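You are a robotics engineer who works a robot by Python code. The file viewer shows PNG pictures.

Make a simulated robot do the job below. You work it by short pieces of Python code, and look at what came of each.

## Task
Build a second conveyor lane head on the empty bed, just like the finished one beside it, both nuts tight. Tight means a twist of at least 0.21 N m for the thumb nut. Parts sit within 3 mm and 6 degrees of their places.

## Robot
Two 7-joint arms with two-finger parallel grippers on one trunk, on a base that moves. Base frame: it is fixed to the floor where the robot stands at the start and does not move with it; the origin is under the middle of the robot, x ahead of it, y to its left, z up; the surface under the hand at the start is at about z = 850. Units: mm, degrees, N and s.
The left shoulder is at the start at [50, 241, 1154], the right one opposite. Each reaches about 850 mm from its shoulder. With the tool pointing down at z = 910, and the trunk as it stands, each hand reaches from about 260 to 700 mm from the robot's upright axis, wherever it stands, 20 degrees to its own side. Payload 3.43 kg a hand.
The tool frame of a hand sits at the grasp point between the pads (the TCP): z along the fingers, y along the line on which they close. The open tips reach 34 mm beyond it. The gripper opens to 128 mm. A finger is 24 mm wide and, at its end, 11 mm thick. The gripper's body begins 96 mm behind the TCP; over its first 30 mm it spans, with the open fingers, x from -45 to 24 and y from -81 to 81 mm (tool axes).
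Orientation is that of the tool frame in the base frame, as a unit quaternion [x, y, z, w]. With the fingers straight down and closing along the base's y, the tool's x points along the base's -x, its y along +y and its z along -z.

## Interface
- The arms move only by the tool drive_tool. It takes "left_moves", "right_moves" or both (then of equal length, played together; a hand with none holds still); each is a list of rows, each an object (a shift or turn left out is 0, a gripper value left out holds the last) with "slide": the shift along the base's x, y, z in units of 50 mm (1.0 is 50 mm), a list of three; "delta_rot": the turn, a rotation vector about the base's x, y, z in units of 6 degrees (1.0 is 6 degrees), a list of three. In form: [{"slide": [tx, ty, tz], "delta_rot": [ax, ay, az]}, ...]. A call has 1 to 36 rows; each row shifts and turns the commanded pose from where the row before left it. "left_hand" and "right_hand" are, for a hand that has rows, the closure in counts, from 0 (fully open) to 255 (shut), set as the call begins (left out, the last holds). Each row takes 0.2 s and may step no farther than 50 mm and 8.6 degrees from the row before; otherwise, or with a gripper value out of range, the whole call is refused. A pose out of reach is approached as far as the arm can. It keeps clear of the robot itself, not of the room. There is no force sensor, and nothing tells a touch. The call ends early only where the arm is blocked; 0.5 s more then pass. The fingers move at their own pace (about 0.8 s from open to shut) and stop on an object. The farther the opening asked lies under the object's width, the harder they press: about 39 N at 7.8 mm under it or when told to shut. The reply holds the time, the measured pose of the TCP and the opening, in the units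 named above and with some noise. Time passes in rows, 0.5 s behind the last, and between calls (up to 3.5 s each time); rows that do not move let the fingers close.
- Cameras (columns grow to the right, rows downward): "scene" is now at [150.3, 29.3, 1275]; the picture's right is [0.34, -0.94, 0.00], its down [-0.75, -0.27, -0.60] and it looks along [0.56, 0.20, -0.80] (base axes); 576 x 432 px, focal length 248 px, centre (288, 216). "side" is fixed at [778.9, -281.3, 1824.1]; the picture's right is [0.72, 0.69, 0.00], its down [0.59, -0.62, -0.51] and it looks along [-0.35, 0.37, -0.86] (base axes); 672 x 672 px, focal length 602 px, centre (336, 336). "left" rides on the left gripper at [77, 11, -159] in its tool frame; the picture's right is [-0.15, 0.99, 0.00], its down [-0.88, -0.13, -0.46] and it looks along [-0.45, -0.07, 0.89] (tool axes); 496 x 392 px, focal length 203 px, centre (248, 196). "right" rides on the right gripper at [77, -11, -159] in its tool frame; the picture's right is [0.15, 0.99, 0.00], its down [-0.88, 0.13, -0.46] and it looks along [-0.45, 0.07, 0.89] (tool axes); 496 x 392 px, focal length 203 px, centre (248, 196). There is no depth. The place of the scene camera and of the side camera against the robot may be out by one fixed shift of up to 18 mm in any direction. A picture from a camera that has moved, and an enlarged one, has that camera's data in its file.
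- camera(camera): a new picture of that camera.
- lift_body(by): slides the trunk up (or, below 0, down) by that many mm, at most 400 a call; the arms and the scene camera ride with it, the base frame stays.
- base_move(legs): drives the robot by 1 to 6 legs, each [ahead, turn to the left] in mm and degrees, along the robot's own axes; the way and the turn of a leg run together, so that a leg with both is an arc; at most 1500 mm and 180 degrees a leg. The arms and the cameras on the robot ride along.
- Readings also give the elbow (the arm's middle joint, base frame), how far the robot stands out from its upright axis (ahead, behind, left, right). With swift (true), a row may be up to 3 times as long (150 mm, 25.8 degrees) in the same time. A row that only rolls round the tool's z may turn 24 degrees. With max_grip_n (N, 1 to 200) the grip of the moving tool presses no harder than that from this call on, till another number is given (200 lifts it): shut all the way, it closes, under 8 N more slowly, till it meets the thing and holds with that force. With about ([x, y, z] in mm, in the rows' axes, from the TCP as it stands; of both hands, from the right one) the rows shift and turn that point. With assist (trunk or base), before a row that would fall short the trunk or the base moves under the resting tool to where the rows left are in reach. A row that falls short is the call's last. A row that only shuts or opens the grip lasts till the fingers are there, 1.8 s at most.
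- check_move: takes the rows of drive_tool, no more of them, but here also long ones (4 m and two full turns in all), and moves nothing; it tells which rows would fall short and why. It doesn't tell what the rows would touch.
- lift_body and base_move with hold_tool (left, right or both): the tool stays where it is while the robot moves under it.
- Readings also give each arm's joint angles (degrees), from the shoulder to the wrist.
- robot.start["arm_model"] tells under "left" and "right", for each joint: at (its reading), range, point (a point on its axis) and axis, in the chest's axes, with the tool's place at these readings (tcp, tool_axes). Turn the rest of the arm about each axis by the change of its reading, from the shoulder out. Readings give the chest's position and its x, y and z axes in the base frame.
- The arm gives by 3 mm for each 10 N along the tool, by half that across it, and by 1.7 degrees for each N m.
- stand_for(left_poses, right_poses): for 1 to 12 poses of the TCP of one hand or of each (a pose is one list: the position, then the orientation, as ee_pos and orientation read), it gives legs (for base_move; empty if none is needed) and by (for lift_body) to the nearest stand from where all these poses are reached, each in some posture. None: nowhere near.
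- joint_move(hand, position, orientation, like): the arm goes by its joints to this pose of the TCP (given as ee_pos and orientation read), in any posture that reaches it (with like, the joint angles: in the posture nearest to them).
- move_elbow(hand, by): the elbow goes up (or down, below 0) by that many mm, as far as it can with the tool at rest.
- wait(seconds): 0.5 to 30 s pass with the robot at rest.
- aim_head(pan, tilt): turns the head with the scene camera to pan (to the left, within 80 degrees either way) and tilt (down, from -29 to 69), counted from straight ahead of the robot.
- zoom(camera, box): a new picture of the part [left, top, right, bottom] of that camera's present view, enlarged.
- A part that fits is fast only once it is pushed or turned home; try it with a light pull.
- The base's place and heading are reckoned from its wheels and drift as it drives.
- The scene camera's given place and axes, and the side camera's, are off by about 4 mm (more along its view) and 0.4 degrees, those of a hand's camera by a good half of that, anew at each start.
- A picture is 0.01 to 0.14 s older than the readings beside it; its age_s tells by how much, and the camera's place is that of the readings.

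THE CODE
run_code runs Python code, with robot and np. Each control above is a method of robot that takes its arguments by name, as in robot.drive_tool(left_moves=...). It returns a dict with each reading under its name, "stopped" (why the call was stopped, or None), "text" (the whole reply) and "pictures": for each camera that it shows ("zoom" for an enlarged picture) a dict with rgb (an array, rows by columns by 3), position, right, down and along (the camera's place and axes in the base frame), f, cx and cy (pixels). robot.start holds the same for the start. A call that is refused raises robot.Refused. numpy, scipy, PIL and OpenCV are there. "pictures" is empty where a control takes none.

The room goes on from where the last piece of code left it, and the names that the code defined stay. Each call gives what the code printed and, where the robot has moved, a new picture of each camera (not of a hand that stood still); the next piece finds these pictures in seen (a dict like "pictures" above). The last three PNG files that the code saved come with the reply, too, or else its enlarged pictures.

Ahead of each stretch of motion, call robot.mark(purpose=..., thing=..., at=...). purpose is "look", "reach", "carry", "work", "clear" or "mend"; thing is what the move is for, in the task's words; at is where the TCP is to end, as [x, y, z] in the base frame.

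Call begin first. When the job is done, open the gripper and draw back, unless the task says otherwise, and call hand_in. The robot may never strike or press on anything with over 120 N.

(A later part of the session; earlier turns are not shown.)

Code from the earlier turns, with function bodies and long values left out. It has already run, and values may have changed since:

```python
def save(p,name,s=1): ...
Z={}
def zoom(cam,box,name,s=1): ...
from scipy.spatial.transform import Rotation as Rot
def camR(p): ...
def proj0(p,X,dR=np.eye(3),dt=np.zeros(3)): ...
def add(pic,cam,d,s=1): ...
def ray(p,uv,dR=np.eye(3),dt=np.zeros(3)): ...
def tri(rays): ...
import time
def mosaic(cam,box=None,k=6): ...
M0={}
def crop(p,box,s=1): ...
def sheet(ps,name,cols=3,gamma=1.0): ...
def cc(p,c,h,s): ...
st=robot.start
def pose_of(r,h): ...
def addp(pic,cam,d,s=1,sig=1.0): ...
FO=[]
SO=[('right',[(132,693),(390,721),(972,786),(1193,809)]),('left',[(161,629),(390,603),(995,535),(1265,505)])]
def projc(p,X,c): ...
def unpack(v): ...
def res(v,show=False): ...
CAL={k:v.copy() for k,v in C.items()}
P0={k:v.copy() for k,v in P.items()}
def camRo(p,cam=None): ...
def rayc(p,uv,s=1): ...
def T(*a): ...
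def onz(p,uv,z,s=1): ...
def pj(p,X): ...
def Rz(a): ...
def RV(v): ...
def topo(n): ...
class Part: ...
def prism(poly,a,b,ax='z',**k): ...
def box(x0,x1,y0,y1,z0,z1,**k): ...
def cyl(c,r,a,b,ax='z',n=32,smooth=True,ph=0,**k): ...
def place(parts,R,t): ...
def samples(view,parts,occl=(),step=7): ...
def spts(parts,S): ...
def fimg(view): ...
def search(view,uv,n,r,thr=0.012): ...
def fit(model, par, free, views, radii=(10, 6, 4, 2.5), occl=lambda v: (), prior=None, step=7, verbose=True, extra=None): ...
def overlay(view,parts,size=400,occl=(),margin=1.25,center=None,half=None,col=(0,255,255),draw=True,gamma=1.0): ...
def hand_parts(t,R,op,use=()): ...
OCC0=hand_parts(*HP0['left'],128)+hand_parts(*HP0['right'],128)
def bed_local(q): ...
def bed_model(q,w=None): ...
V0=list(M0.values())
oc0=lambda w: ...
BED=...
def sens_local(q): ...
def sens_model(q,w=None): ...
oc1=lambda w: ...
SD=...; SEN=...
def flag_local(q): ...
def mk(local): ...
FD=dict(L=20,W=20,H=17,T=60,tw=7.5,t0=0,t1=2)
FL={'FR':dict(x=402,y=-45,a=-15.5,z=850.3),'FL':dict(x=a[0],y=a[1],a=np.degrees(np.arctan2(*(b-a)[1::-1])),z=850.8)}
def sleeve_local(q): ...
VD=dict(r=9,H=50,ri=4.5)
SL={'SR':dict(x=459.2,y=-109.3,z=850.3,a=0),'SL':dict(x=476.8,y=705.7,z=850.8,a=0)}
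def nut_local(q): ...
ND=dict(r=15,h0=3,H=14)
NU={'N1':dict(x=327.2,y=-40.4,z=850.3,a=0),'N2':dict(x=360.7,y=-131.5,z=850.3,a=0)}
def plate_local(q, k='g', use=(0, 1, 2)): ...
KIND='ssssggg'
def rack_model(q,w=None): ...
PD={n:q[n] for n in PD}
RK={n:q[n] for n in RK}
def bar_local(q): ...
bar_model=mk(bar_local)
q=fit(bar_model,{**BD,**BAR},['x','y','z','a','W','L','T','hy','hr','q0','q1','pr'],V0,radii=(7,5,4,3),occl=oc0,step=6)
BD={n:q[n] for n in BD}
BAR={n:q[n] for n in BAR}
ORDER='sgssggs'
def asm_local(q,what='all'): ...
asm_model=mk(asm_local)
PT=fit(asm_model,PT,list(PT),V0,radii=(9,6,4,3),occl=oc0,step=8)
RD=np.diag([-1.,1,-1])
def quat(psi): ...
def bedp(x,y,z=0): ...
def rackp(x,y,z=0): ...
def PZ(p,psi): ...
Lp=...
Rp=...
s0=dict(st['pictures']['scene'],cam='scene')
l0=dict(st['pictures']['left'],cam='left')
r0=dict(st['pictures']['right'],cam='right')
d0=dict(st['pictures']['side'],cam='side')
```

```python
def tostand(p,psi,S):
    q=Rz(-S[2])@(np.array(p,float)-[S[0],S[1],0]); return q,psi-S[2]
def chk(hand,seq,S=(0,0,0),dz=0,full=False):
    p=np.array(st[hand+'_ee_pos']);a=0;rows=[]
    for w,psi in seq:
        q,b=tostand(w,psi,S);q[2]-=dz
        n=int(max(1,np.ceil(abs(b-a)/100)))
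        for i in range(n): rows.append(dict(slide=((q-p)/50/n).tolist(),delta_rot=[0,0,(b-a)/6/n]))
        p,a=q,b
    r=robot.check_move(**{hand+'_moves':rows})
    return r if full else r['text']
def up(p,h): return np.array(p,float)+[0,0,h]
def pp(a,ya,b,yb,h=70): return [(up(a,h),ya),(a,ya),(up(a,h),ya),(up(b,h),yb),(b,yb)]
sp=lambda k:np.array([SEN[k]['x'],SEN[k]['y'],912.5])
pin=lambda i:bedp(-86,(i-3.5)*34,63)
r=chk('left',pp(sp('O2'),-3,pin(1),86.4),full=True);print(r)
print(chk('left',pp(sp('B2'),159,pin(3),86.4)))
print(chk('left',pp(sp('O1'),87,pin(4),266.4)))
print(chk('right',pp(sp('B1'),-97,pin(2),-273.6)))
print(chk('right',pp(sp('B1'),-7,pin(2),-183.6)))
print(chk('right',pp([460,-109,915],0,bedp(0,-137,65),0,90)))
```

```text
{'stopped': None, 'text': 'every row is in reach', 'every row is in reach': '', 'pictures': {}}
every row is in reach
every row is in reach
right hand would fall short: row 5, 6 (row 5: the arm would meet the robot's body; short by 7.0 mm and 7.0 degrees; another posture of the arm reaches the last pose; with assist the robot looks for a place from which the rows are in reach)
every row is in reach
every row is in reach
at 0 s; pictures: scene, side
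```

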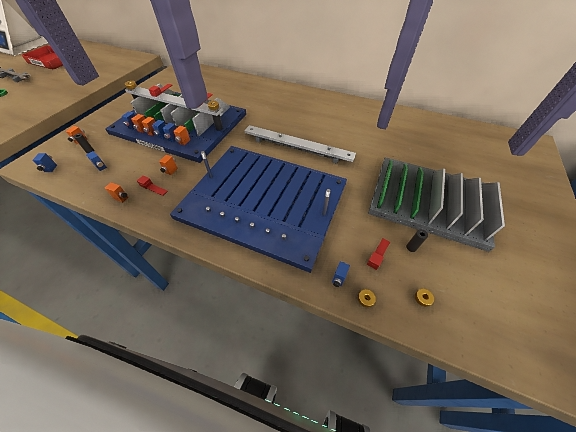

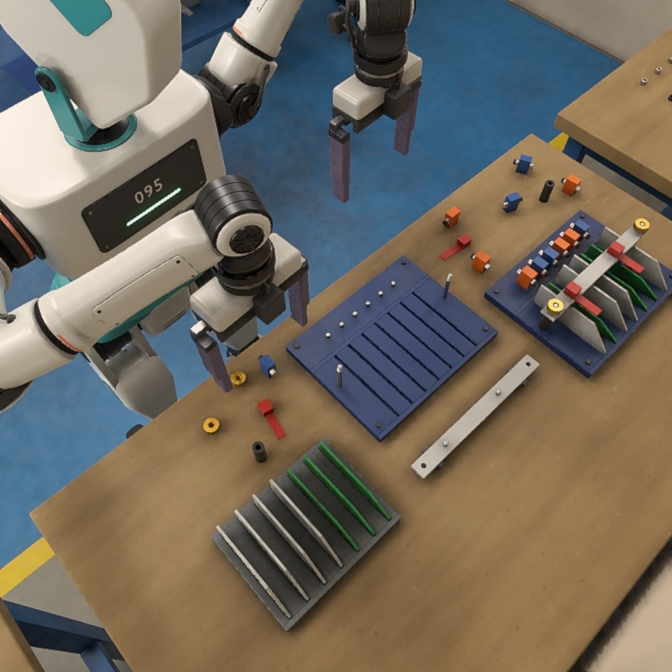

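```python
def short(t): return 'ok' if t.startswith('every') else t[t.find('row'):][:130]
print('B1 83',short(chk('right',pp(sp('B1'),83,pin(2),-93.6))))
gx=-14
seqs={
 'O3':('left',pp(sp('O3'),270,pin(5),86.4)),'O3b':('left',pp(sp('O3'),90,pin(5),266.4)),
 'B3':('left',pp(sp('B3'),113,pin(6),266.4)),'B3b':('left',pp(sp('B3'),293,pin(6),86.4)),
 'SL':('left',pp([477,706,915],60,bedp(0,137,65),60,90)),
 'FL':('left',pp([427,488,888],81.5,bedp(0,51,98),176.4,70)),
 'barL':('left',pp([677,196,898],86.4,bedp(0,0,84),86.4,70)),
 'barR':('right',pp([677,196,898],-93.6,bedp(0,0,84),-93.6,70)),
 'pl0':('right',pp(rackp(gx,-102,75),-3.6,bedp(31+gx,-102,65),-3.6,80)),
 'pl6':('right',pp(rackp(gx,0,75),-3.6,bedp(31+gx,102,65),-3.6,80)),
 'N1':('right',pp([327,-40,888],0,bedp(0,137,100),0,60)+[(bedp(0,137,100),-240)]),
 'N2':('right',pp([361,-131,888],0,bedp(0,-137,100),0,60)+[(bedp(0,-137,100),-240)]),
 'FR':('right',pp([402,-45,888],-16,bedp(0,-85,98),-3.6,70))}
for S in [(60,205,-8),(80,260,-3.6),(90,300,-3.6)]:
    print(S)
    for k,(h,s_) in seqs.items(): print('  ',k,short(chk(h,s_,S)))
```

```text
B1 83 ok
(60, 205, -8)
   O3 ok
   O3b row 5, 6 (row 5: joint 2, 7 at its end (1 is at the shoulder); short by 10.0 mm and 3.0 degrees; another posture of the arm reache
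   B3 row 7 (row 7: joint 2, 7 at its end (1 is at the shoulder); short by 24.0 mm and 0.0 degrees; another posture of the arm reaches t
   B3b ok
   SL ok
   FL row 5 (row 5: joint 1, 2 at its end (1 is at the shoulder); short by 47.0 mm and 0.0 degrees; another posture of the arm reaches t
   barL row 1, 2, 3, 4, 5 (row 1: joint 1, 2 at its end (1 is at the shoulder); short by 178.0 mm and 43.0 degrees; the last pose is in re
   barR row 1, 2, 3, 4 (row 1: the arm would meet the robot's body; short by 61.0 mm and 19.0 degrees; another posture of the arm reaches 
   pl0 ok
   pl6 row 4, 5 (row 4: the arm would meet the robot's body; short by 11.0 mm and 0.0 degrees; no clear posture reaches the last pose fro
   N1 row 4, 5, 6, 7, 8 (row 4: the arm would meet the robot's body; short by 37.0 mm and 0.0 degrees; no clear posture reaches the last
   N2 ok
   FR ok
(80, 260, -3.6)
   O3 row 7, 8 (row 7: joint 1, 2 at its end (1 is at the shoulder); short by 74.0 mm and 26.0 degrees; another posture of the arm reach
   O3b row 5, 6 (row 5: joint 1, 2 at its end (1 is at the shoulder); short by 74.0 mm and 25.0 degrees; another posture of the arm reach
   B3 row 6, 7 (row 6: joint 1, 2 at its end (1 is at the shoulder); short by 38.0 mm and 13.0 degrees; another posture of the arm reach
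   B3b row 8, 9 (row 8: joint 1, 2 at its end (1 is at the shoulder); short by 35.0 mm and 16.0 degrees; another posture of the arm reach
   SL row 5 (row 5: joint 1, 2 at its end (1 is at the shoulder); short by 56.0 mm and 0.0 degrees; another posture of the arm reaches t
   FL row 4, 5 (row 4: joint 1, 2 at its end (1 is at the shoulder); short by 88.0 mm and 33.0 degrees; the last pose is in reach with t
   barL row 1, 2, 3, 4, 5 (row 1: joint 1, 2 at its end (1 is at the shoulder); short by 255.0 mm and 51.0 degrees; no clear posture reach
   barR ok
   pl0 ok
   pl6 ok
   N1 row 1, 2, 3 (row 1: joint 4 at its end (1 is at the shoulder); short by 8.0 mm and 0.0 degrees; another posture of the arm reaches
   N2 ok
   FR ok
(90, 300, -3.6)
   O3 row 7, 8 (row 7: joint 1, 2 at its end (1 is at the shoulder); short by 115.0 mm and 41.0 degrees; another posture of the arm reac
   O3b row 5, 6 (row 5: joint 1, 2 at its end (1 is at the shoulder); short by 114.0 mm and 39.0 degrees; another posture of the arm reac
   B3 row 6, 7 (row 6: joint 1, 2 at its end (1 is at the shoulder); short by 78.0 mm and 26.0 degrees; another posture of the arm reach
   B3b row 8, 9 (row 8: joint 1, 2 at its end (1 is at the shoulder); short by 77.0 mm and 35.0 degrees; another posture of the arm reach
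   SL row 4, 5 (row 4: joint 1, 2 at its end (1 is at the shoulder); short by 38.0 mm and 0.0 degrees; another posture of the arm reache
   FL row 4, 5 (row 4: joint 1, 2 at its end (1 is at the shoulder); short by 128.0 mm and 48.0 degrees; the last pose is in reach with 
   barL row 1, 2, 3, 4, 5 (row 1: joint 1, 2 at its end (1 is at the shoulder); short by 287.0 mm and 55.0 degrees; another posture of the
   barR ok
   pl0 row 1, 2, 3 (row 1: joint 7 at its end (1 is at the shoulder); short by 32.0 mm and 0.0 degrees; another posture of the arm reache
   pl6 ok
   N1 ok
   N2 ok
   FR ok
at 0 s; pictures: scene, side
```

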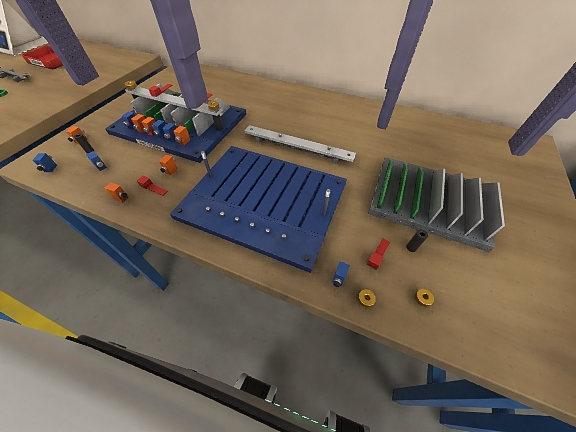

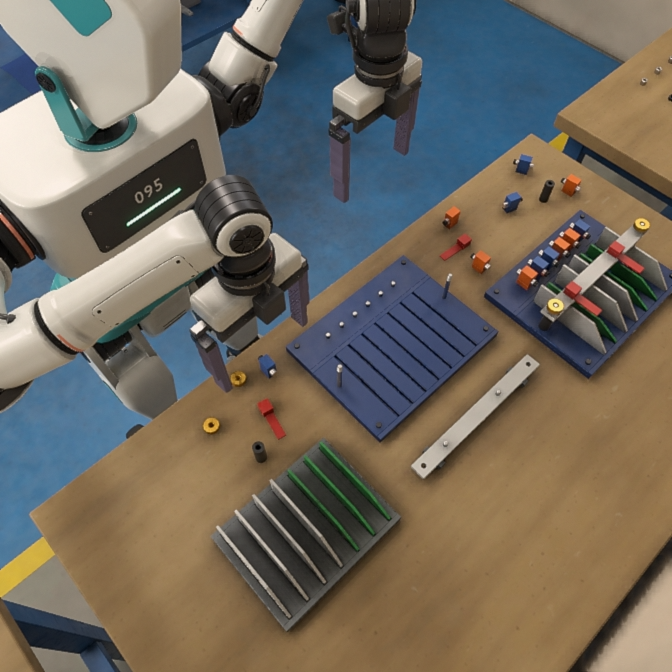

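```python
def chkm(hand,seq,S,dz=0):
    if hand=='right': return chk(hand,seq,S,dz)
    return chk('right',[([w[0],-w[1],w[2]],-a) for w,a in seq],(S[0],-S[1],-S[2]),dz)
def short(t):
    if t.startswith('every'): return 'ok'
    import re
    m=re.search(r'\((row \d+): (.*?); short by ([\d.]+) mm and ([\d.]+)',t)
    return '%s %s %s/%s'%(m.group(1),m.group(2).replace(' (1 is at the shoulder)','').replace("the arm would meet the robot's ",''),m.group(3),m.group(4)) if m else t
for S in [(60,205,-8),(60,260,-3.6),(80,290,-3.6),(60,300,0),(70,240,0)]:
    print(S,' | '.join(k+':'+short(chkm(h,s_,S)) for k,(h,s_) in seqs.items()))
```

```text
(60, 205, -8) O3:ok | O3b:ok | B3:ok | B3b:ok | SL:ok | FL:ok | barL:ok | barR:row 1 body 61.0/19.0 | pl0:ok | pl6:row 4 body 11.0/0.0 | N1:row 4 body 37.0/0.0 | N2:ok | FR:ok
(60, 260, -3.6) O3:ok | O3b:ok | B3:ok | B3b:ok | SL:ok | FL:ok | barL:row 1 the arm is stretched 32.0/11.0 | barR:ok | pl0:row 1 joint 7 at its end 12.0/0.0 | pl6:ok | N1:ok | N2:ok | FR:ok
(80, 290, -3.6) O3:ok | O3b:ok | B3:ok | B3b:ok | SL:ok | FL:ok | barL:row 1 body 34.0/11.0 | barR:ok | pl0:row 1 joint 7 at its end 28.0/0.0 | pl6:ok | N1:ok | N2:ok | FR:ok
(60, 300, 0) O3:ok | O3b:ok | B3:ok | B3b:ok | SL:ok | FL:ok | barL:row 1 body 86.0/26.0 | barR:ok | pl0:row 1 joint 7 at its end 45.0/0.0 | pl6:ok | N1:ok | N2:ok | FR:ok
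(70, 240, 0) O3:ok | O3b:ok | B3:ok | B3b:ok | SL:ok | FL:ok | barL:row 1 body 31.0/10.0 | barR:ok | pl0:ok | pl6:ok | N1:row 1 joint 4 at its end 25.0/0.0 | N2:ok | FR:ok
at 0 s; pictures: scene, side
```

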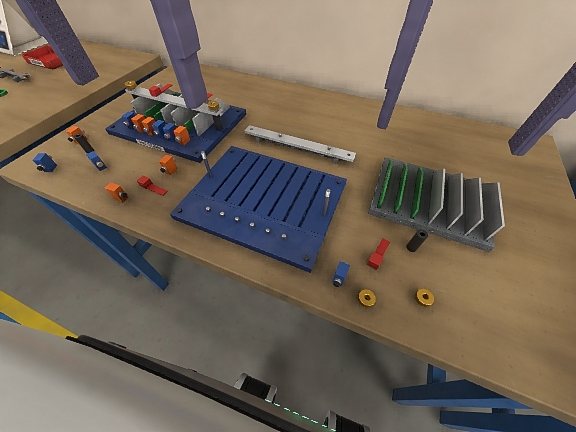

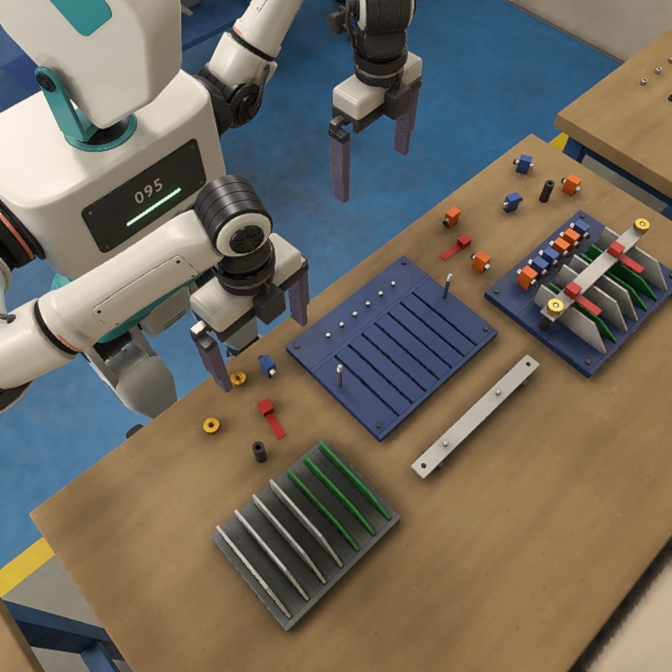

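```python
seqs.pop('barL')
seqs.update({
 'O2':('left',pp(sp('O2'),-3,pin(1),86.4)),'O2b':('left',pp(sp('O2'),177,pin(1),266.4)),'B2':('left',pp(sp('B2'),159,pin(3),86.4)),
 'O1':('left',pp(sp('O1'),87,pin(4),266.4)),'O1b':('left',pp(sp('O1'),267,pin(4),86.4)),
 'B1':('right',pp(sp('B1'),83,pin(2),-93.6)),'B1b':('right',pp(sp('B1'),-97,pin(2),-273.6)),
 'SR':('right',pp([460,-109,915],-90,bedp(0,-137,65),-90,90)),
 'pl0b':('right',pp(rackp(gx,-102,75),-183.6,bedp(31+gx,-102,65),-183.6,80)),
 'pl6b':('right',pp(rackp(gx,0,75),-183.6,bedp(31+gx,102,65),-183.6,80)),
 'N1b':('right',pp([327,-40,888],-90,bedp(0,137,100),50,60)+[(bedp(0,137,100),-240)])})
for S,dz in [((75,275,-3.6),0),((75,275,-3.6),-80),((85,300,-6),0)]:
    print(S,dz,' | '.join(k+':'+short(chkm(h,s_,S,dz)) for k,(h,s_) in seqs.items()))
```

```text
(75, 275, -3.6) 0 O3:ok | O3b:ok | B3:ok | B3b:ok | SL:ok | FL:ok | barR:ok | pl0:row 1 joint 7 at its end 16.0/0.0 | pl6:ok | N1:ok | N2:ok | FR:ok | O2:ok | O2b:row 6 body 70.0/1.0 | B2:ok | O1:ok | O1b:ok | B1:row 1 joint 6, 7 at its end 47.0/14.0 | B1b:ok | SR:ok | pl0b:ok | pl6b:ok | N1b:ok
(75, 275, -3.6) -80 O3:ok | O3b:ok | B3:row 2 joint 1, 6 at its end 67.0/16.0 | B3b:row 3 joint 1, 6 at its end 67.0/41.0 | SL:ok | FL:ok | barR:ok | pl0:row 1 joint 7 at its end 29.0/0.0 | pl6:ok | N1:ok | N2:ok | FR:ok | O2:ok | O2b:row 6 body 23.0/0.0 | B2:ok | O1:ok | O1b:ok | B1:row 1 joint 6, 7 at its end 40.0/14.0 | B1b:ok | SR:ok | pl0b:ok | pl6b:ok | N1b:ok
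(85, 300, -6) 0 O3:ok | O3b:ok | B3:ok | B3b:ok | SL:ok | FL:ok | barR:ok | pl0:row 1 joint 7 at its end 39.0/0.0 | pl6:ok | N1:ok | N2:ok | FR:ok | O2:row 1 joint 4 at its end 4.0/0.0 | O2b:row 3 joint 4 at its end 70.0/0.0 | B2:ok | O1:ok | O1b:ok | B1:row 1 joint 6, 7 at its end 60.0/18.0 | B1b:ok | SR:ok | pl0b:ok | pl6b:ok | N1b:ok
at 0 s; pictures: scene, side
```

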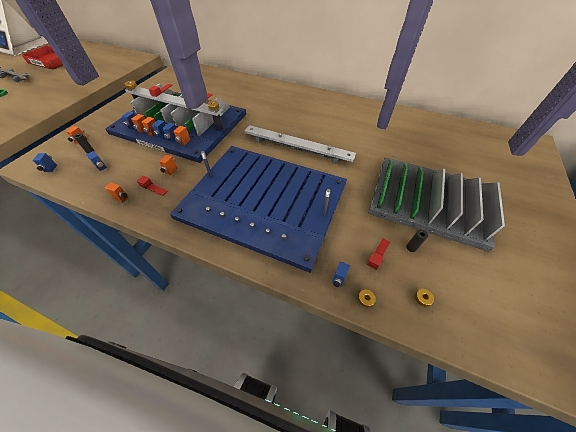

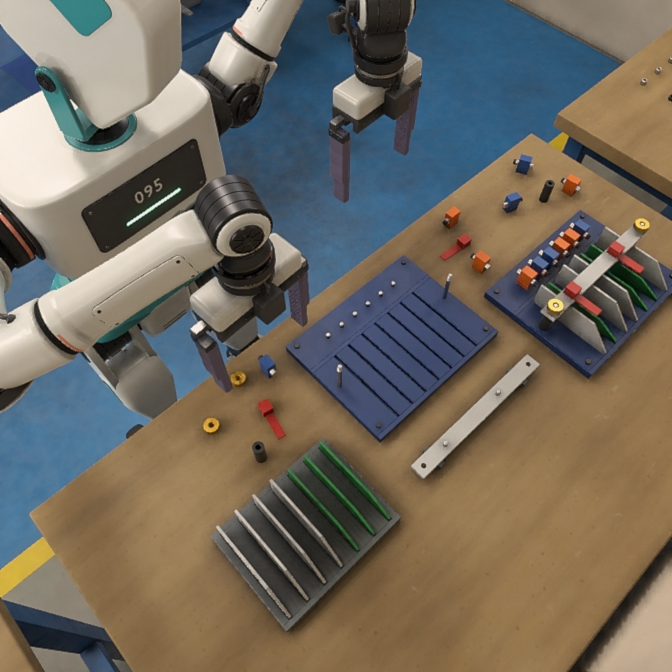

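```python
robot.mark(purpose='reach',thing='parts of the lane head (stand in front of the empty bed)',at=[506,195,1140])
r=robot.base_move(legs=[[0,85],[227,0],[77,-88.6]])
print(r['text'])
robot.mark(purpose='look',thing='empty bed',at=r['right_ee_pos'])
r1=robot.aim_head(pan=-3,tilt=55)
print(r1['text'])
```

```text
time_s: 9.3
left_ee_pos: [433.1, 520.5, 1178.4]
left_orientation: [0.035, 0.999, 0.0, 0.0]
left_opening: 128.2
left_joint angles: [-7.8, 137.7, 34.6, 106.9, -38.8, 92.4, -143.3]
left_elbow: [199.5, 707.7, 1386.7]
right_ee_pos: [500.4, 191.7, 1139.7]
right_orientation: [0.036, 0.999, 0.001, 0.0]
right_opening: 128.2
right_joint angles: [113.9, 16.7, -81.6, 82.3, -68.4, 107.3, -109.3]
right_elbow: [369.4, -61.0, 1280.8]
trunk travel left (down, up): [-325.0, 76.0]
robot x, y, heading: [68.3, 274.3, -4.2]
stands out: [482.0, 280.0, 516.0, 375.0]
chest position: [68.5, 271.4, 1153.4]
chest axes: [[0.9975, -0.0711, -0.0002], [0.0711, 0.9975, 0.0001], [0.0002, -0.0001, 1.0]]
head pan, tilt: [20.0, 53.2]
time_s: 10.6
left_ee_pos: [433.0, 520.5, 1178.5]
left_orientation: [0.035, 0.999, 0.0, 0.0]
left_opening: 128.2
left_joint angles: [-7.8, 137.7, 34.6, 106.9, -38.8, 92.4, -143.3]
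left_elbow: [199.5, 707.7, 1386.7]
right_ee_pos: [500.3, 191.8, 1139.7]
right_orientation: [0.036, 0.999, 0.001, 0.001]
right_opening: 128.2
right_joint angles: [113.9, 16.7, -81.6, 82.3, -68.4, 107.3, -109.3]
right_elbow: [369.4, -61.0, 1280.8]
trunk travel left (down, up): [-325.0, 76.0]
robot x, y, heading: [68.3, 274.3, -4.2]
stands out: [482.0, 280.0, 516.0, 375.0]
chest position: [68.3, 271.6, 1153.5]
chest axes: [[0.9975, -0.0713, 0.0], [0.0713, 0.9975, 0.0], [0.0, 0.0, 1.0]]
head pan, tilt: [-3.0, 55.0]
at 11 s; pictures: scene, right, left, side
```

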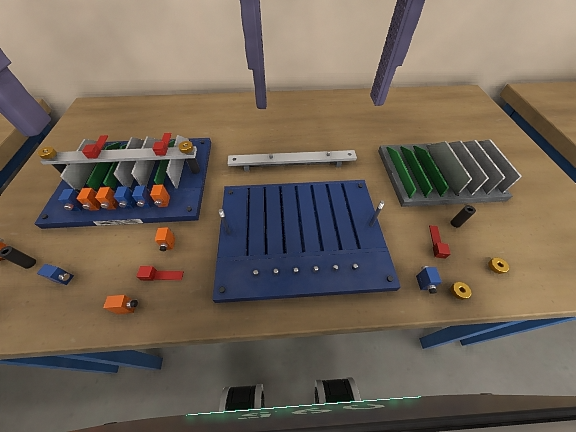

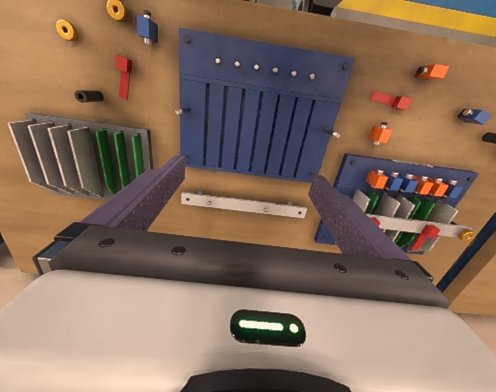

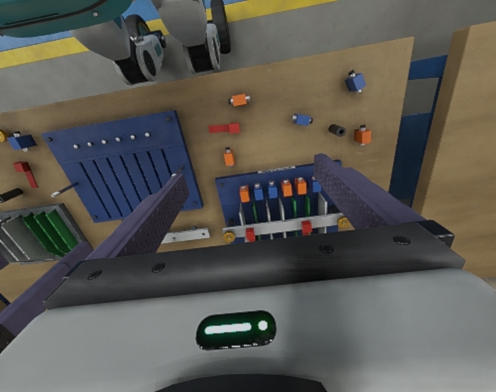

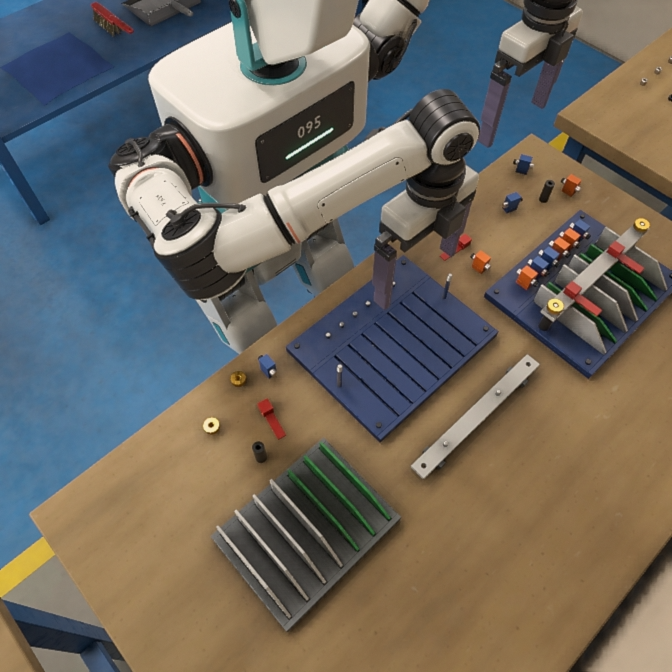

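```python
M1={}
M1['scene']=mosaic('scene',[0,60,530,320])
M1['left']=mosaic('left',[0,55,400,260])
M1['right']=mosaic('right',[0,0,496,255])
M1['side']=mosaic('side',[360,60,570,320])
for p in M1.values(): p['R0']=camR(p)
for h in ('left','right'):
    t,R=pose_of(r1,h); print(h,R.T@(np.array(M1[h]['position'])-t), Rot.from_matrix(R.T@M1[h]['R0']).as_rotvec(degrees=True))
    t,R=pose_of(st,h); print(h,R.T@(np.array(M0[h]['position'])-t), Rot.from_matrix(R.T@M0[h]['R0']).as_rotvec(degrees=True))
for c in M1: print(c,M1[c]['position'],M1[c]['along'])
for w in ('scene','right','left'):
    save(overlay(M1[w],bed_model(BED),700,(),1.1),'o_%s.png'%w)
```

```text
left [  76.72   10.46 -159.1 ] [-20.   -23.28  96.5 ]
left [  77.4   10.9 -158.5] [-20.06 -23.29  96.46]
right [  75.83  -11.68 -158.97] [-22.27 -19.28  79.89]
right [  77.1  -13.1 -159.3] [-22.44 -19.26  79.9 ]
scene [ 220.7  257.  1272.3] [ 0.57 -0.07 -0.82]
left [ 357.2  536.3 1337.6] [ 0.44 -0.1  -0.89]
right [ 423.5  185.3 1298.5] [ 0.46  0.04 -0.89]
side [ 778.9 -281.3 1824.1] [-0.35  0.37 -0.86]
at 11 s; pictures: o_scene.png, o_right.png, o_left.png
```

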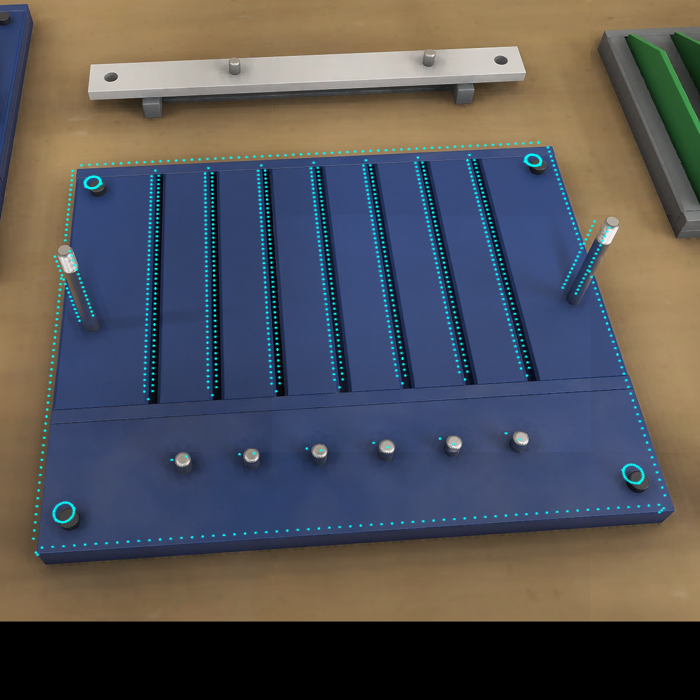

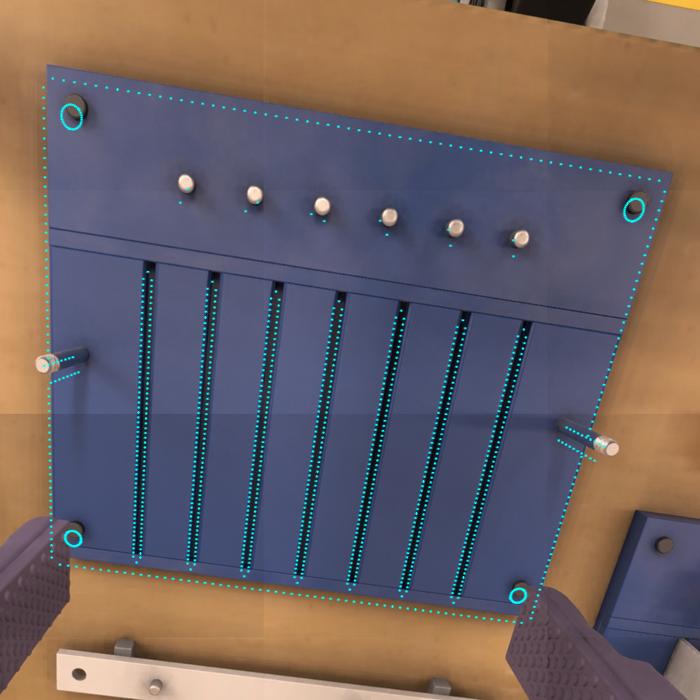

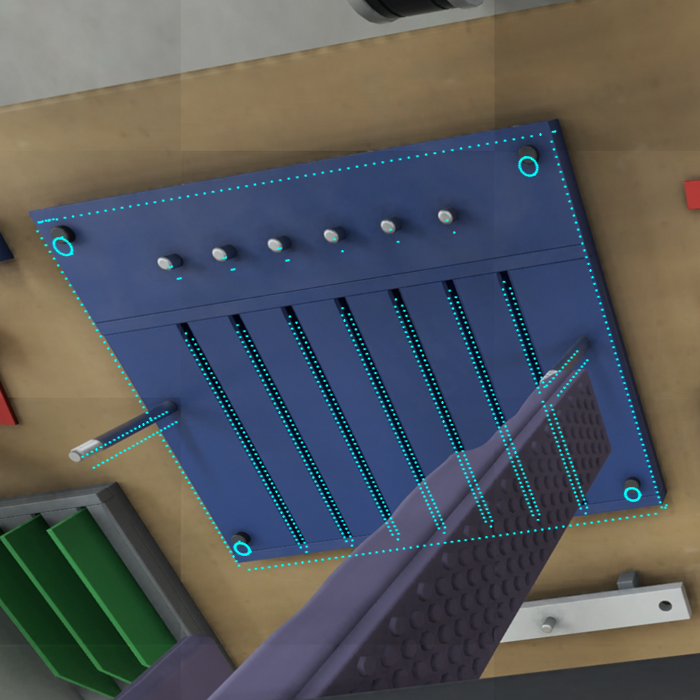

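```python
def mount(h):
    az=np.radians(8.485)*(1 if h=='left' else -1);ti=np.radians(27.16)
    al=np.array([-np.sin(ti)*np.cos(az),-np.sin(ti)*np.sin(az),np.cos(ti)]);ri=np.array([-np.sin(az),np.cos(az),0])
    return np.c_[ri,np.cross(al,ri),al],np.array([77.6*np.cos(az),77.6*np.sin(az),-159.])
def tool_from(p,h):
    Rc,tc=mount(h);R=camR(p)@Rc.T;return np.array(p['position'])-R@tc,R
H0={h:tool_from(M0[h],h) for h in('left','right')};H1={h:tool_from(M1[h],h) for h in('left','right')}
print(H0,H1)
def ftip(HH,h,sy): return HH[h][0]+HH[h][1]@[0,sy*64.8,30]
F4=sheet([overlay(M1['scene'],[],400,center=ftip(H1,h,sy),half=24,gamma=0.7) for h,sy in(('left',-1),('right',1),('right',-1))]+[overlay(M1['side'],[],400,center=ftip(H1,h,sy),half=24,gamma=0.7) for h in('left','right') for sy in(1,-1)],'f4',4)
```

```text
{'left': (array([ 346.31,  272.11, 1178.48]), array([[-1.,  0., -0.],
       [ 0.,  1., -0.],
       [ 0., -0., -1.]])), 'right': (array([ 436.28,  -50.41, 1139.62]), array([[-1.,  0.,  0.],
       [ 0.,  1.,  0.],
       [-0.,  0., -1.]]))} {'left': (array([ 432.77,  519.36, 1178.52]), array([[-1.  ,  0.07, -0.  ],
       [ 0.07,  1.  , -0.  ],
       [ 0.  , -0.  , -1.  ]])), 'right': (array([ 500.98,  191.3 , 1139.55]), array([[-1.  ,  0.07,  0.  ],
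       [ 0.07,  1.  ,  0.  ],
       [-0.  ,  0.  , -1.  ]]))}
at 11 s; pictures: f4.png
```

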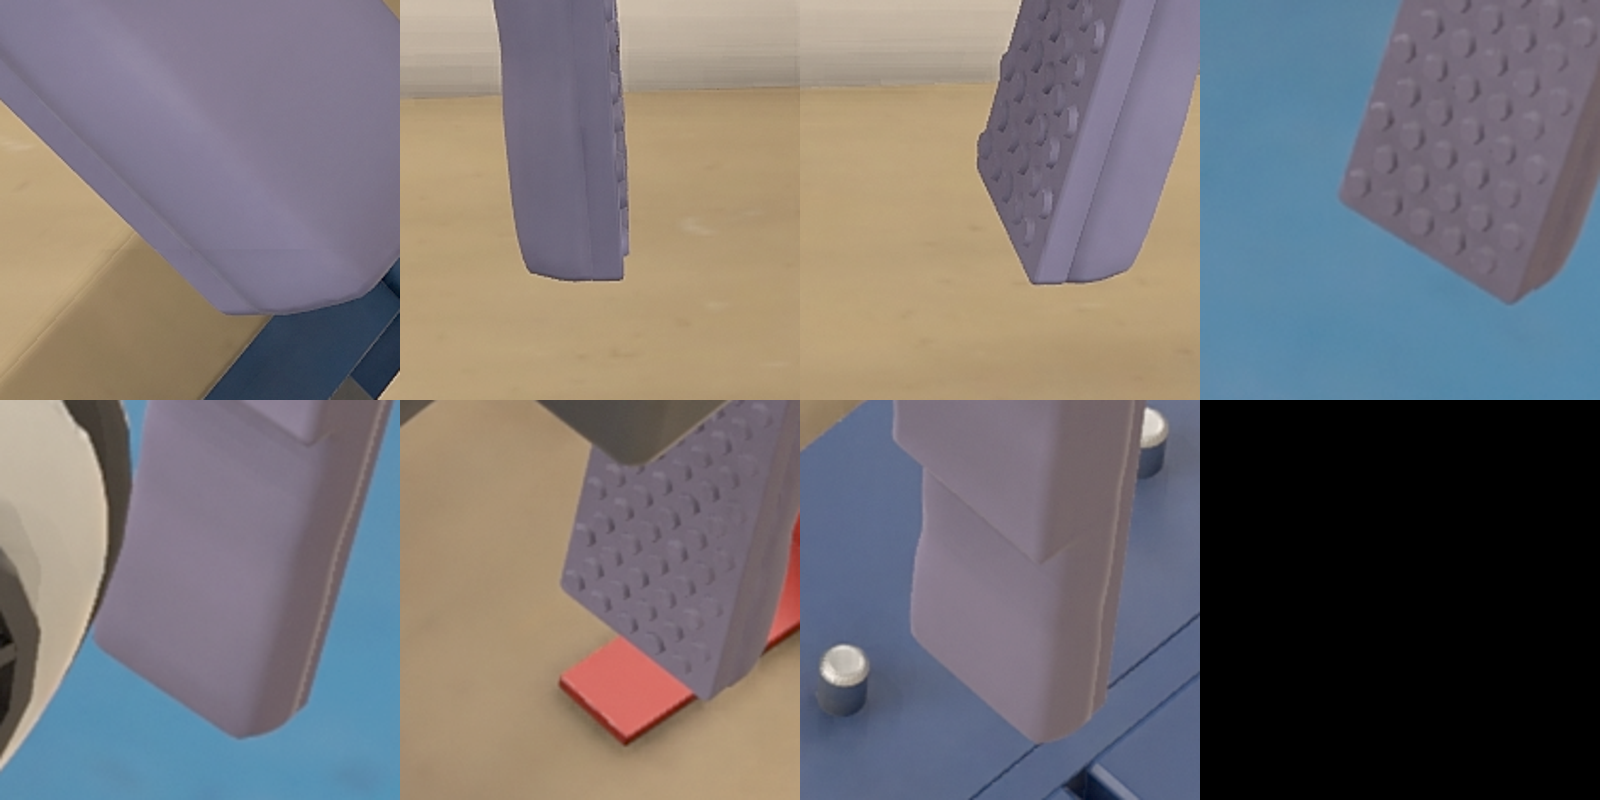

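```python
FO1=[]
for q,h,sy,near,far in [(F4[0],'left',-1,(223,314),None),(F4[1],'right',1,(624,280),None),(F4[2],'right',-1,(1033,284),(977,168)),(F4[3],'left',1,(1338,199),(1510,305)),(F4[4],'left',-1,None,(306,705)),(F4[5],'right',1,(560,585),(708,701)),(F4[6],'right',-1,None,(1107,701))]:
    if near: FO1.append((q,q['cam'],h,1,sy,np.array(near)+.5))
    if far: FO1.append((q,q['cam'],h,-1,sy,np.array(far)+.5))
CAL['scene0']=CAL['scene'].copy(); CAL['G']=np.zeros(6)
M0['scene']['cam']='scene0'
for h in('left','right'): M0[h]['G']=True
for q,cam,h,sx,sy,uv in FO:
    q['R0']=camR(q)
    if cam=='scene': q['cam']='scene0'
    if cam in('left','right'): q['G']=True
for k,p in Z.items():
    if p['cam']=='scene': p['cam']='scene0'
def Gtf(R,o):
    g=CAL['G'];Q=RV(g[3:]);c=np.array([480,200,900.]);return Q@R,Q@(o-c)+c+g[:3]
def camRo(p,cam=None):
    c=CAL[cam or p['cam']]; R0=p.get('R0')
    if R0 is None: R0=p['R0']=camR(p)
    R,o=R0@RV(c[3:]), np.array(p['position'])+R0@c[:3]
    return Gtf(R,o) if p.get('G') else (R,o)
def gfit(objs,views,par,free,prior,occl,extra=None,radii=(4,3),step=10):
    # objs: name->(model(par)->parts, [param names]); free includes cam:* names
    def get(n):
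        if n.startswith('cam:'): _,c,i=n.split(':');return CAL[c][int(i)]
        return par[n]
    def put(n,x):
        if n.startswith('cam:'): _,c,i=n.split(':');CAL[c][int(i)]=x
        else: par[n]=x
    ix={n:i for i,n in enumerate(free)};vp=np.array([get(n) for n in free]);sg=np.array([prior.get(n,10.) for n in free]);h=0.01
    for r in radii:
        v=np.array([get(n) for n in free]);E=[];Js=[];Ws=[];tags=[]
        parts={k:m(par) for k,(m,_) in objs.items()}
        pert={}
        for k,(m,ns) in objs.items():
            for n in ns:
                if n in ix: put(n,v[ix[n]]+h);pert[k,n]=m(par);put(n,v[ix[n]])
        for vi,w in enumerate(views):
            oc=occl(w)
            for k,(m,ns) in objs.items():
                c=np.vstack([p.V for p in parts[k]]).mean(0)
                near=[p for kk in parts if kk!=k for p in parts[kk] if np.linalg.norm(p.V.mean(0)-c)<130 and len(parts[kk])<8]
                S=samples(w,parts[k],oc+near,step)
                if len(S)<5: continue
                X=spts(parts[k],S);uv=pj(w,X);n_=S[:,4:6];off,ok,g=search(w,uv,n_,r)
                S,X,uv,n_,off,g=S[ok],X[ok],uv[ok],n_[ok],off[ok],g[ok]
                if len(S)<5: continue
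                J=np.zeros((len(S),len(free)))
                for n in ns:
                    if n in ix: J[:,ix[n]]=((pj(w,spts(pert[k,n],S))-uv)*n_).sum(1)/h
                for cn in [w['cam']]+(['G'] if w.get('G') else []):
                    for i in range(6):
                        n='cam:%s:%d'%(cn,i)
                        if n in ix: put(n,v[ix[n]]+h);J[:,ix[n]]=((pj(w,X)-uv)*n_).sum(1)/h;put(n,v[ix[n]])
                E.append(-off);Js.append(J);Ws.append(np.clip(g/0.05,0.3,1)*min(1,(150/len(S))**.5));tags+=[vi]*len(S)
        e=np.concatenate(E);J=np.vstack(Js);w0=np.concatenate(Ws);tags=np.array(tags)
        if extra:
            ee=extra(par);JE=np.zeros((len(ee),len(free)))
            for n in free:
                if n.startswith('cam:') or n.startswith('e_'): put(n,v[ix[n]]+h);JE[:,ix[n]]=(extra(par)-ee)/h;put(n,v[ix[n]])
        dv=np.zeros(len(v))
        for it in range(10):
            rr=e+J@dv;c=max(0.8,r*(0.8 if it<3 else 0.3));wt=w0/(1+(rr/c)**2)/4
            A=J.T@(J*wt[:,None])+np.diag(1/sg**2);b=J.T@(wt*e)+(v-vp)/sg**2
            if extra: A=A+JE.T@JE;b=b+JE.T@ee
            dv=-np.linalg.solve(A,b)
        for n in free: put(n,v[ix[n]]+dv[ix[n]])
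        rr=e+J@dv
        print(r,' '.join('%s:%d/%.2f'%(w['cam'],(tags==i).sum(),np.median(np.abs(rr[tags==i]))) for i,w in enumerate(views) if (tags==i).any()))
    return dict(zip(free,np.sqrt(np.diag(np.linalg.inv(A)))))
# coarse registration of the new views to the old world
def world0(q,w=None): return bed_model(BED)+rack_model({**PD,**RK})+bar_model({**BD,**BAR})+sum([sens_model({**SD,**SEN[k]}) for k in SEN],[])
OCC1=hand_parts(*H1['left'],128)+hand_parts(*H1['right'],128)
W0=world0(None)
def shifted(q,w=None): return place(place(W0,np.eye(3),[-480,-200,0]),Rz(q['a']),[480+q['x'],200+q['y'],q['z']])
for c in('left','right'):
    q=fit(shifted,dict(x=-4,y=1,z=0,a=0),list('xyza'),[M1[c]],radii=(14,8,5,3),occl=lambda w:OCC1,step=20)
q2=fit(shifted,dict(x=-4,y=-3,z=0,a=0),list('xyza'),[M1['scene']],radii=(14,8,5,3),occl=lambda w:OCC1,step=20)
```

```text
Traceback (most recent call last):
  File "code26", line 14, in <module>
    if p['cam']=='scene': p['cam']='scene0'
       ~^^^^^^^
KeyError: 'cam'
at 11 s; pictures: none, as the robot has not moved
```

```python
lib2=r'''
def Gtf(R,o):
    g=CAL['G'];Q=RV(g[3:]);c=np.array([480,200,900.]);return Q@R,Q@(o-c)+c+g[:3]
def camRo(p,cam=None):
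    c=CAL[cam or p['cam']]; R0=p.get('R0')
    if R0 is None: R0=p['R0']=camR(p)
    R,o=R0@RV(c[3:]), np.array(p['position'])+R0@c[:3]
    return Gtf(R,o) if p.get('G') else (R,o)
def gfit(objs,views,par,free,prior,occl,extra=None,radii=(4,3),step=10):
    def get(n):
        if n.startswith('cam:'): _,c,i=n.split(':');return CAL[c][int(i)]
        return par[n]
    def put(n,x):
        if n.startswith('cam:'): _,c,i=n.split(':');CAL[c][int(i)]=x
        else: par[n]=x
    ix={n:i for i,n in enumerate(free)};vp=np.array([get(n) for n in free]);sg=np.array([prior.get(n,10.) for n in free]);h=0.01
    for r in radii:
        v=np.array([get(n) for n in free]);E=[];Js=[];Ws=[];tags=[]
        parts={k:m(par) for k,(m,_) in objs.items()}
        pert={}
        for k,(m,ns) in objs.items():
            for n in ns:
                if n in ix: put(n,v[ix[n]]+h);pert[k,n]=m(par);put(n,v[ix[n]])
        for vi,w in enumerate(views):
            oc=occl(w)
            for k,(m,ns) in objs.items():
                c=np.vstack([p.V for p in parts[k]]).mean(0)
                near=[p for kk in parts if kk!=k for p in parts[kk] if np.linalg.norm(p.V.mean(0)-c)<130 and len(parts[kk])<8]
                S=samples(w,parts[k],oc+near,step)
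                if len(S)<5: continue
                X=spts(parts[k],S);uv=pj(w,X);n_=S[:,4:6];off,ok,g=search(w,uv,n_,r)
                S,X,uv,n_,off,g=S[ok],X[ok],uv[ok],n_[ok],off[ok],g[ok]
                if len(S)<5: continue
                J=np.zeros((len(S),len(free)))
                for n in ns:
                    if n in ix: J[:,ix[n]]=((pj(w,spts(pert[k,n],S))-uv)*n_).sum(1)/h
                for cn in [w['cam']]+(['G'] if w.get('G') else []):
                    for i in range(6):
                        n='cam:%s:%d'%(cn,i)
                        if n in ix: put(n,v[ix[n]]+h);J[:,ix[n]]=((pj(w,X)-uv)*n_).sum(1)/h;put(n,v[ix[n]])
                E.append(-off);Js.append(J);Ws.append(np.clip(g/0.05,0.3,1)*min(1,(150/len(S))**.5));tags+=[vi]*len(S)
        e=np.concatenate(E);J=np.vstack(Js);w0=np.concatenate(Ws);tags=np.array(tags)
        if extra:
            ee=extra(par);JE=np.zeros((len(ee),len(free)))
            for n in free:
                if n.startswith('cam:') or n.startswith('e_'): put(n,v[ix[n]]+h);JE[:,ix[n]]=(extra(par)-ee)/h;put(n,v[ix[n]])
        dv=np.zeros(len(v))
        for it in range(10):
            rr=e+J@dv;c=max(0.8,r*(0.8 if it<3 else 0.3));wt=w0/(1+(rr/c)**2)/4
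            A=J.T@(J*wt[:,None])+np.diag(1/sg**2);b=J.T@(wt*e)+(v-vp)/sg**2
            if extra: A=A+JE.T@JE;b=b+JE.T@ee
            dv=-np.linalg.solve(A,b)
        for n in free: put(n,v[ix[n]]+dv[ix[n]])
        rr=e+J@dv
        print(r,' '.join('%s:%d/%.2f'%(w['cam'],(tags==i).sum(),np.median(np.abs(rr[tags==i]))) for i,w in enumerate(views) if (tags==i).any()))
    return dict(zip(free,np.sqrt(np.diag(np.linalg.inv(A)))))
'''
open('lib2.py','w').write(lib2);exec(lib2)
def world0(q,w=None): return bed_model(BED)+rack_model({**PD,**RK})+bar_model({**BD,**BAR})+sum([sens_model({**SD,**SEN[k]}) for k in SEN],[])
OCC1=hand_parts(*H1['left'],128)+hand_parts(*H1['right'],128)
W0=world0(None)
def shifted(q,w=None): return place(place(W0,np.eye(3),[-480,-200,0]),Rz(q['a']),[480+q['x'],200+q['y'],q['z']])
for c in('left','right'):
    q=fit(shifted,dict(x=-4,y=1,z=0,a=0),list('xyza'),[M1[c]],radii=(14,8,5,3),occl=lambda w:OCC1,step=20)
q2=fit(shifted,dict(x=-4,y=-3,z=0,a=0),list('xyza'),[M1['scene']],radii=(14,8,5,3),occl=lambda w:OCC1,step=20)
```

```text
x=-6.05(0.05) y=1.77(0.06) z=-0.01(0.08) a=-0.10(0.01) | left:1203/0.54
x=-4.31(0.03) y=1.47(0.03) z=-0.23(0.05) a=-0.20(0.01) | right:1540/0.47
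x=-3.24(0.04) y=-2.39(0.03) z=-0.41(0.05) a=-0.13(0.01) | scene:1498/0.38
at 11 s; pictures: none, as the robot has not moved
```

```python
def movecam(key,view,d,a):
    R,o=camRo(view);c=np.array([480,200,900.]);R2=Rz(a)@R;o2=Rz(a)@(o-c)+c+d;R0=view['R0']
    CAL[key]=np.r_[R0.T@(o2-np.array(view['position'])),Rot.from_matrix(R0.T@R2).as_rotvec(degrees=True)]
d0_=np.array([-5,1.6,0]);a0_=-0.15
movecam('side',M0['side'],d0_,a0_);movecam('scene0',M0['scene'],d0_,a0_);movecam('scene',M1['scene'],d0_-[-3.24,-2.39,-0.41],0)
CAL['G']=np.r_[d0_,0,0,a0_]
def mv(o):
    p=Rz(a0_)@[o['x']-480,o['y']-200,0]+d0_; return dict(x=p[0]+480,y=p[1]+200,a=o['a']+a0_)
par={};objs={}
def reg(name,local,dims,pose,zoff,freedims=(),yaw=True,dk=None):
    dk=dk or name
    for n,v in mv(pose).items(): par[name+'.'+n]=v
    for n,v in dims.items(): par.setdefault(dk+':'+n,v)
    def m(p):
        q={n:p[dk+':'+n] for n in dims}
        return place(local(q),Rz(p[name+'.a']),[p[name+'.x'],p[name+'.y'],p['zt']+(p[zoff] if isinstance(zoff,str) else zoff)])
    objs[name]=(m,[name+'.x',name+'.y']+([name+'.a'] if yaw else [])+[dk+':'+n for n in freedims]+['zt']+([zoff] if isinstance(zoff,str) else []))
par.update(zt=850.3,hbed=17.5,hbar=22,hrack=6.6)
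def bed_local2(q):
    ps=bed_local(q); ps[0]=box(q['bx0'],q['bx1'],-q['bw'],q['bw'],-q['bh'],0,use=(1,2))
    for i in range(6): ps.append(cyl((q['px'],(i-2.5)*q['pitch']),q['tr'],q['ph'],q['ph']+.02,use=(),occ=False))
    return ps
reg('bed',bed_local,{**{k:v for k,v in BED.items() if k not in('x','y','z','a')},'pitch':34,'sy':137,'ky':140,'kh':5},BED,'hbed',['bx0','bx1','bw','px','pr','sx0','sx1','sw','sr','kx0','kx1','kr','kh'])
for k in SEN: reg(k,sens_local,SD,SEN[k],0,['L','W','H','bz','b0','b2'],dk='sens')
for k in FL: reg(k,flag_local,FD,FL[k],0,['L','W','H','T'],dk='flag')
for k in SL: reg(k,sleeve_local,VD,SL[k],0,['r','H'],yaw=False,dk='sleeve')
def nut_local(q): return [cyl((0,0),q['r'],q['h0'],q['H'],n=12,smooth=False,use=(0,1,2))]
for k in NU: reg(k,nut_local,ND,NU[k],0,['r','H','h0'],dk='nut')
reg('bar',bar_local,BD,BAR,'hbar',['W','L','T','hr'])
def rack_local(q):
    ps=[box(-q['rl']+q['rx'],q['rl']+q['rx'],-q['rw'],q['rw'],-6,q['rh'],use=(1,))]
    for i,k in enumerate(KIND): ps+=place(plate_local(q,k),np.eye(3),[q['dx%d'%i],(i-3)*34+q['dy%d'%i],0])
    return ps
reg('rack',rack_local,{**PD,'rl':RK['rl'],'rw':RK['rw'],'rh':RK['rh'],'rx':0,**{'d%s%d'%(a,i):0 for a in 'xy' for i in range(7)}},RK,'hrack',['L','t','Hs','Hg','rl','rw','rh','rx']+['d%s%d'%(a,i) for a in 'xy' for i in range(7)])
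reg('pat',asm_local,{**{k:v for k,v in PT.items() if k not in('x','y','z','a')}},PT,'hbed',['plx','plz','sx','sz','nz','barz','fz'])
par.update(e_w=11.8,e_y=64.85,e_z=34.0,e_sx=23.4,e_sz=-104.3,e_s1=53.95,e_s2=29.63)
def extra(p):
    r=[]
    for FF,HH,g in((FO,H0,True),(FO1,H1,False)):
        for q,cam,h,sx,sy,uv in FF:
            t,R=HH[h]
            if g: R,t=Gtf(R,t)
            s=q['f']/M0[cam]['f']
            r+=list((pj(q,t+R@[sx*p['e_w'],sy*p['e_y'],p['e_z']])[0]-uv)/(1.3*s if cam!='scene' else 2*s))
    for h,pts in SO:
        R,t=Gtf(H0[h][1],H0[h][0])
        for y,uv in zip([-p['e_s1'],-p['e_s2'],p['e_s2'],p['e_s1']],pts): r+=list((pj(M0[h],t+R@[p['e_sx'],y,p['e_sz']])[0]-(np.array(uv)+.5)/.6)/2.5)
    for c in('left','right'): r+=list(CAL[c][:3]/np.array([1.7,1.7,3]))+list(CAL[c][3:]/0.2)
    return np.array(r)
free=sorted(set(n for _,ns in objs.values() for n in ns))+['cam:%s:%d'%(c,i) for c in('side','scene','scene0','left','right','G') for i in range(6)]+[n for n in par if n.startswith('e_')]
prior={'e_z':0.3,'e_w':0.3,'cam:G:2':0.3,'cam:G:3':0.03,'cam:G:4':0.03,'hrack':0.01,**{'rack:d%s%d'%(a,i):0.5 for a in 'xy' for i in range(7)}}
def occl(w):
    if w is M1['side'] or any(w is v for v in M1.values()): return OCC1
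    return [p.tf(*(lambda R,t:(R,t))(*Gtf(np.eye(3),np.zeros(3)))) for p in OCC0]
VV=list(M0.values())+[M1[c] for c in('scene','left','right')]
t=time.time();sd=gfit(objs,VV,par,free,prior,occl,extra,radii=(7,5,3,2.5));print(time.time()-t)
print(' '.join('%s=%.2f(%.2f)'%(n,par[n],sd[n]) for n in free if not n.startswith('cam')))
print(CAL);print(extra(par))
```

```text
7 scene0:4125/0.35 side:5823/0.40 left:2131/0.72 right:3047/0.62 scene:4702/0.35 left:3374/0.63 right:4493/0.55
5 scene0:4118/0.32 side:5795/0.39 left:2084/0.74 right:3009/0.62 scene:4698/0.33 left:3353/0.54 right:4489/0.49
3 scene0:4114/0.28 side:5789/0.35 left:2077/0.70 right:2981/0.53 scene:4697/0.31 left:3340/0.48 right:4478/0.45
2.5 scene0:4116/0.27 side:5762/0.35 left:2026/0.67 right:2947/0.51 scene:4696/0.31 left:3307/0.44 right:4445/0.43
16.018694400787354
B1.a=172.83(0.18) B1.x=343.27(0.16) B1.y=11.46(0.11) B2.a=68.91(0.20) B2.x=434.93(0.16) B2.y=635.61(0.12) B3.a=-157.80(0.30) B3.x=389.20(0.19) B3.y=748.26(0.14) FL.a=-98.83(0.12) FL.x=421.55(0.14) FL.y=489.02(0.11) FR.a=-16.24(0.11) FR.x=394.82(0.18) FR.y=-44.14(0.12) N1.a=-7.78(0.75) N1.x=319.24(0.18) N1.y=-39.34(0.13) N2.a=-12.39(0.82) N2.x=352.60(0.20) N2.y=-130.73(0.15) O1.a=176.94(0.25) O1.x=481.84(0.13) O1.y=462.07(0.09) O2.a=-93.42(0.20) O2.x=368.32(0.13) O2.y=514.62(0.10) O3.a=179.80(0.35) O3.x=500.14(0.20) O3.y=765.07(0.15) SL.x=473.21(0.18) SL.y=707.43(0.14) SR.x=452.13(0.19) SR.y=-109.27(0.12) bar.a=-3.84(0.03) bar.x=670.81(0.13) bar.y=195.25(0.12) bar:L=304.23(0.21) bar:T=7.39(0.12) bar:W=27.98(0.08) bar:hr=4.68(0.06) bed.a=-3.84(0.02) bed.x=470.99(0.15) bed.y=208.68(0.07) bed:bw=154.92(0.06) bed:bx0=-125.03(0.13) bed:bx1=120.36(0.15) bed:kh=5.67(0.12) bed:kr=4.88(0.05) bed:kx0=-109.98(0.13) bed:kx1=100.15(0.16) bed:pr=3.28(0.16) bed:px=-85.27(0.23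) bed:sr=3.96(0.08) bed:sw=2.26(0.02) bed:sx0=-49.65(0.24) bed:sx1=112.33(0.33) flag:H=17.49(0.11) flag:L=21.78(0.11) flag:T=59.88(0.10) flag:W=19.70(0.09) hbar=21.22(0.12) hbed=16.43(0.08) hrack=6.60(0.01) nut:H=14.40(0.13) nut:h0=4.52(0.19) nut:r=13.94(0.04) pat.a=-3.89(0.03) pat.x=665.00(0.14) pat.y=556.85(0.11) pat:barz=59.23(0.12) pat:fz=59.77(0.11) pat:nz=60.04(0.13) pat:plx=30.52(0.10) pat:plz=-9.82(0.08) pat:sx=-86.10(0.07) pat:sz=1.59(0.08) rack.a=-3.81(0.03) rack.x=589.74(0.28) rack.y=-140.45(0.14) rack:Hg=36.97(0.11) rack:Hs=60.50(0.10) rack:L=159.22(0.14) rack:dx0=-0.14(0.22) rack:dx1=-0.08(0.22) rack:dx2=-0.01(0.22) rack:dx3=0.06(0.22) rack:dx4=0.03(0.24) rack:dx5=0.07(0.25) rack:dx6=0.07(0.26) rack:dy0=-0.00(0.09) rack:dy1=-0.01(0.09) rack:dy2=0.02(0.08) rack:dy3=0.05(0.08) rack:dy4=0.07(0.09) rack:dy5=0.08(0.09) rack:dy6=0.11(0.09) rack:rh=10.55(0.14) rack:rl=89.98(0.06) rack:rw=118.08(0.08) rack:rx=0.31(0.22) rack:t=3.93(0.04) sens:H=37.43(0.08) sens:L=25.72(0.06) sens:W=17.77(0.05) sens:b0=7.61(0.07) sens:b2=10.86(0.06) sens:bz=19.62(0.08) sleeve:H=48.98(0.10) sleeve:r=9.88(0.03) zt=849.82(0.32) e_w=11.75(0.06) e_y=64.91(0.06) e_z=34.03(0.29) e_sx=23.90(0.33) e_sz=-105.68(0.45) e_s1=52.88(0.33) e_s2=29.05(0.19)
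{'side': array([ 4.18, -4.46,  8.57,  0.08,  0.18,  0.27]), 'scene': array([-12.39,  -0.16,   1.19,   0.11,   0.6 ,   0.4 ]), 'left': array([-0.64,  2.79,  2.81,  0.36, -0.17,  0.09]), 'right': array([-1.1 ,  1.35, -0.11,  0.18, -0.05,  0.29]), 'scene0': array([-13.37,   1.87,  -0.34,   0.09,   0.67,   0.51]), 'G': array([-5.84,  1.58, -0.15, -0.02, -0.03, -0.07])}
[-1.59  2.26 -1.17 -1.03 -0.78 -0.99 -1.63 -1.56  0.52  0.41  1.29 -1.53  1.05 -1.11  1.18  0.27 -0.17 -0.46 -0.01 -0.42  1.29 -0.93  0.35  1.02  0.7   0.8
  0.3  -1.12  0.6  -0.33  1.25 -0.7   1.87 -0.18 -1.11  1.39 -1.11  0.25  0.26  0.99 -0.56  0.68  0.68 -0.11  0.41 -0.31  0.02 -1.8  -1.28 -1.41 -0.08 -1.12
 -0.11 -0.76 -0.51  1.39 -0.24  1.23 -0.84  2.47  1.14  0.58  0.54  0.31 -0.24 -1.44 -0.1  -0.94 -0.15  0.71  0.03  0.7   0.86  0.17  1.08 -0.28 -0.38  1.64
  0.94  1.82 -0.86  0.46 -0.65  0.79 -0.04  0.89 -0.25  1.46]
at 11 s; pictures: none, as the robot has not moved
```

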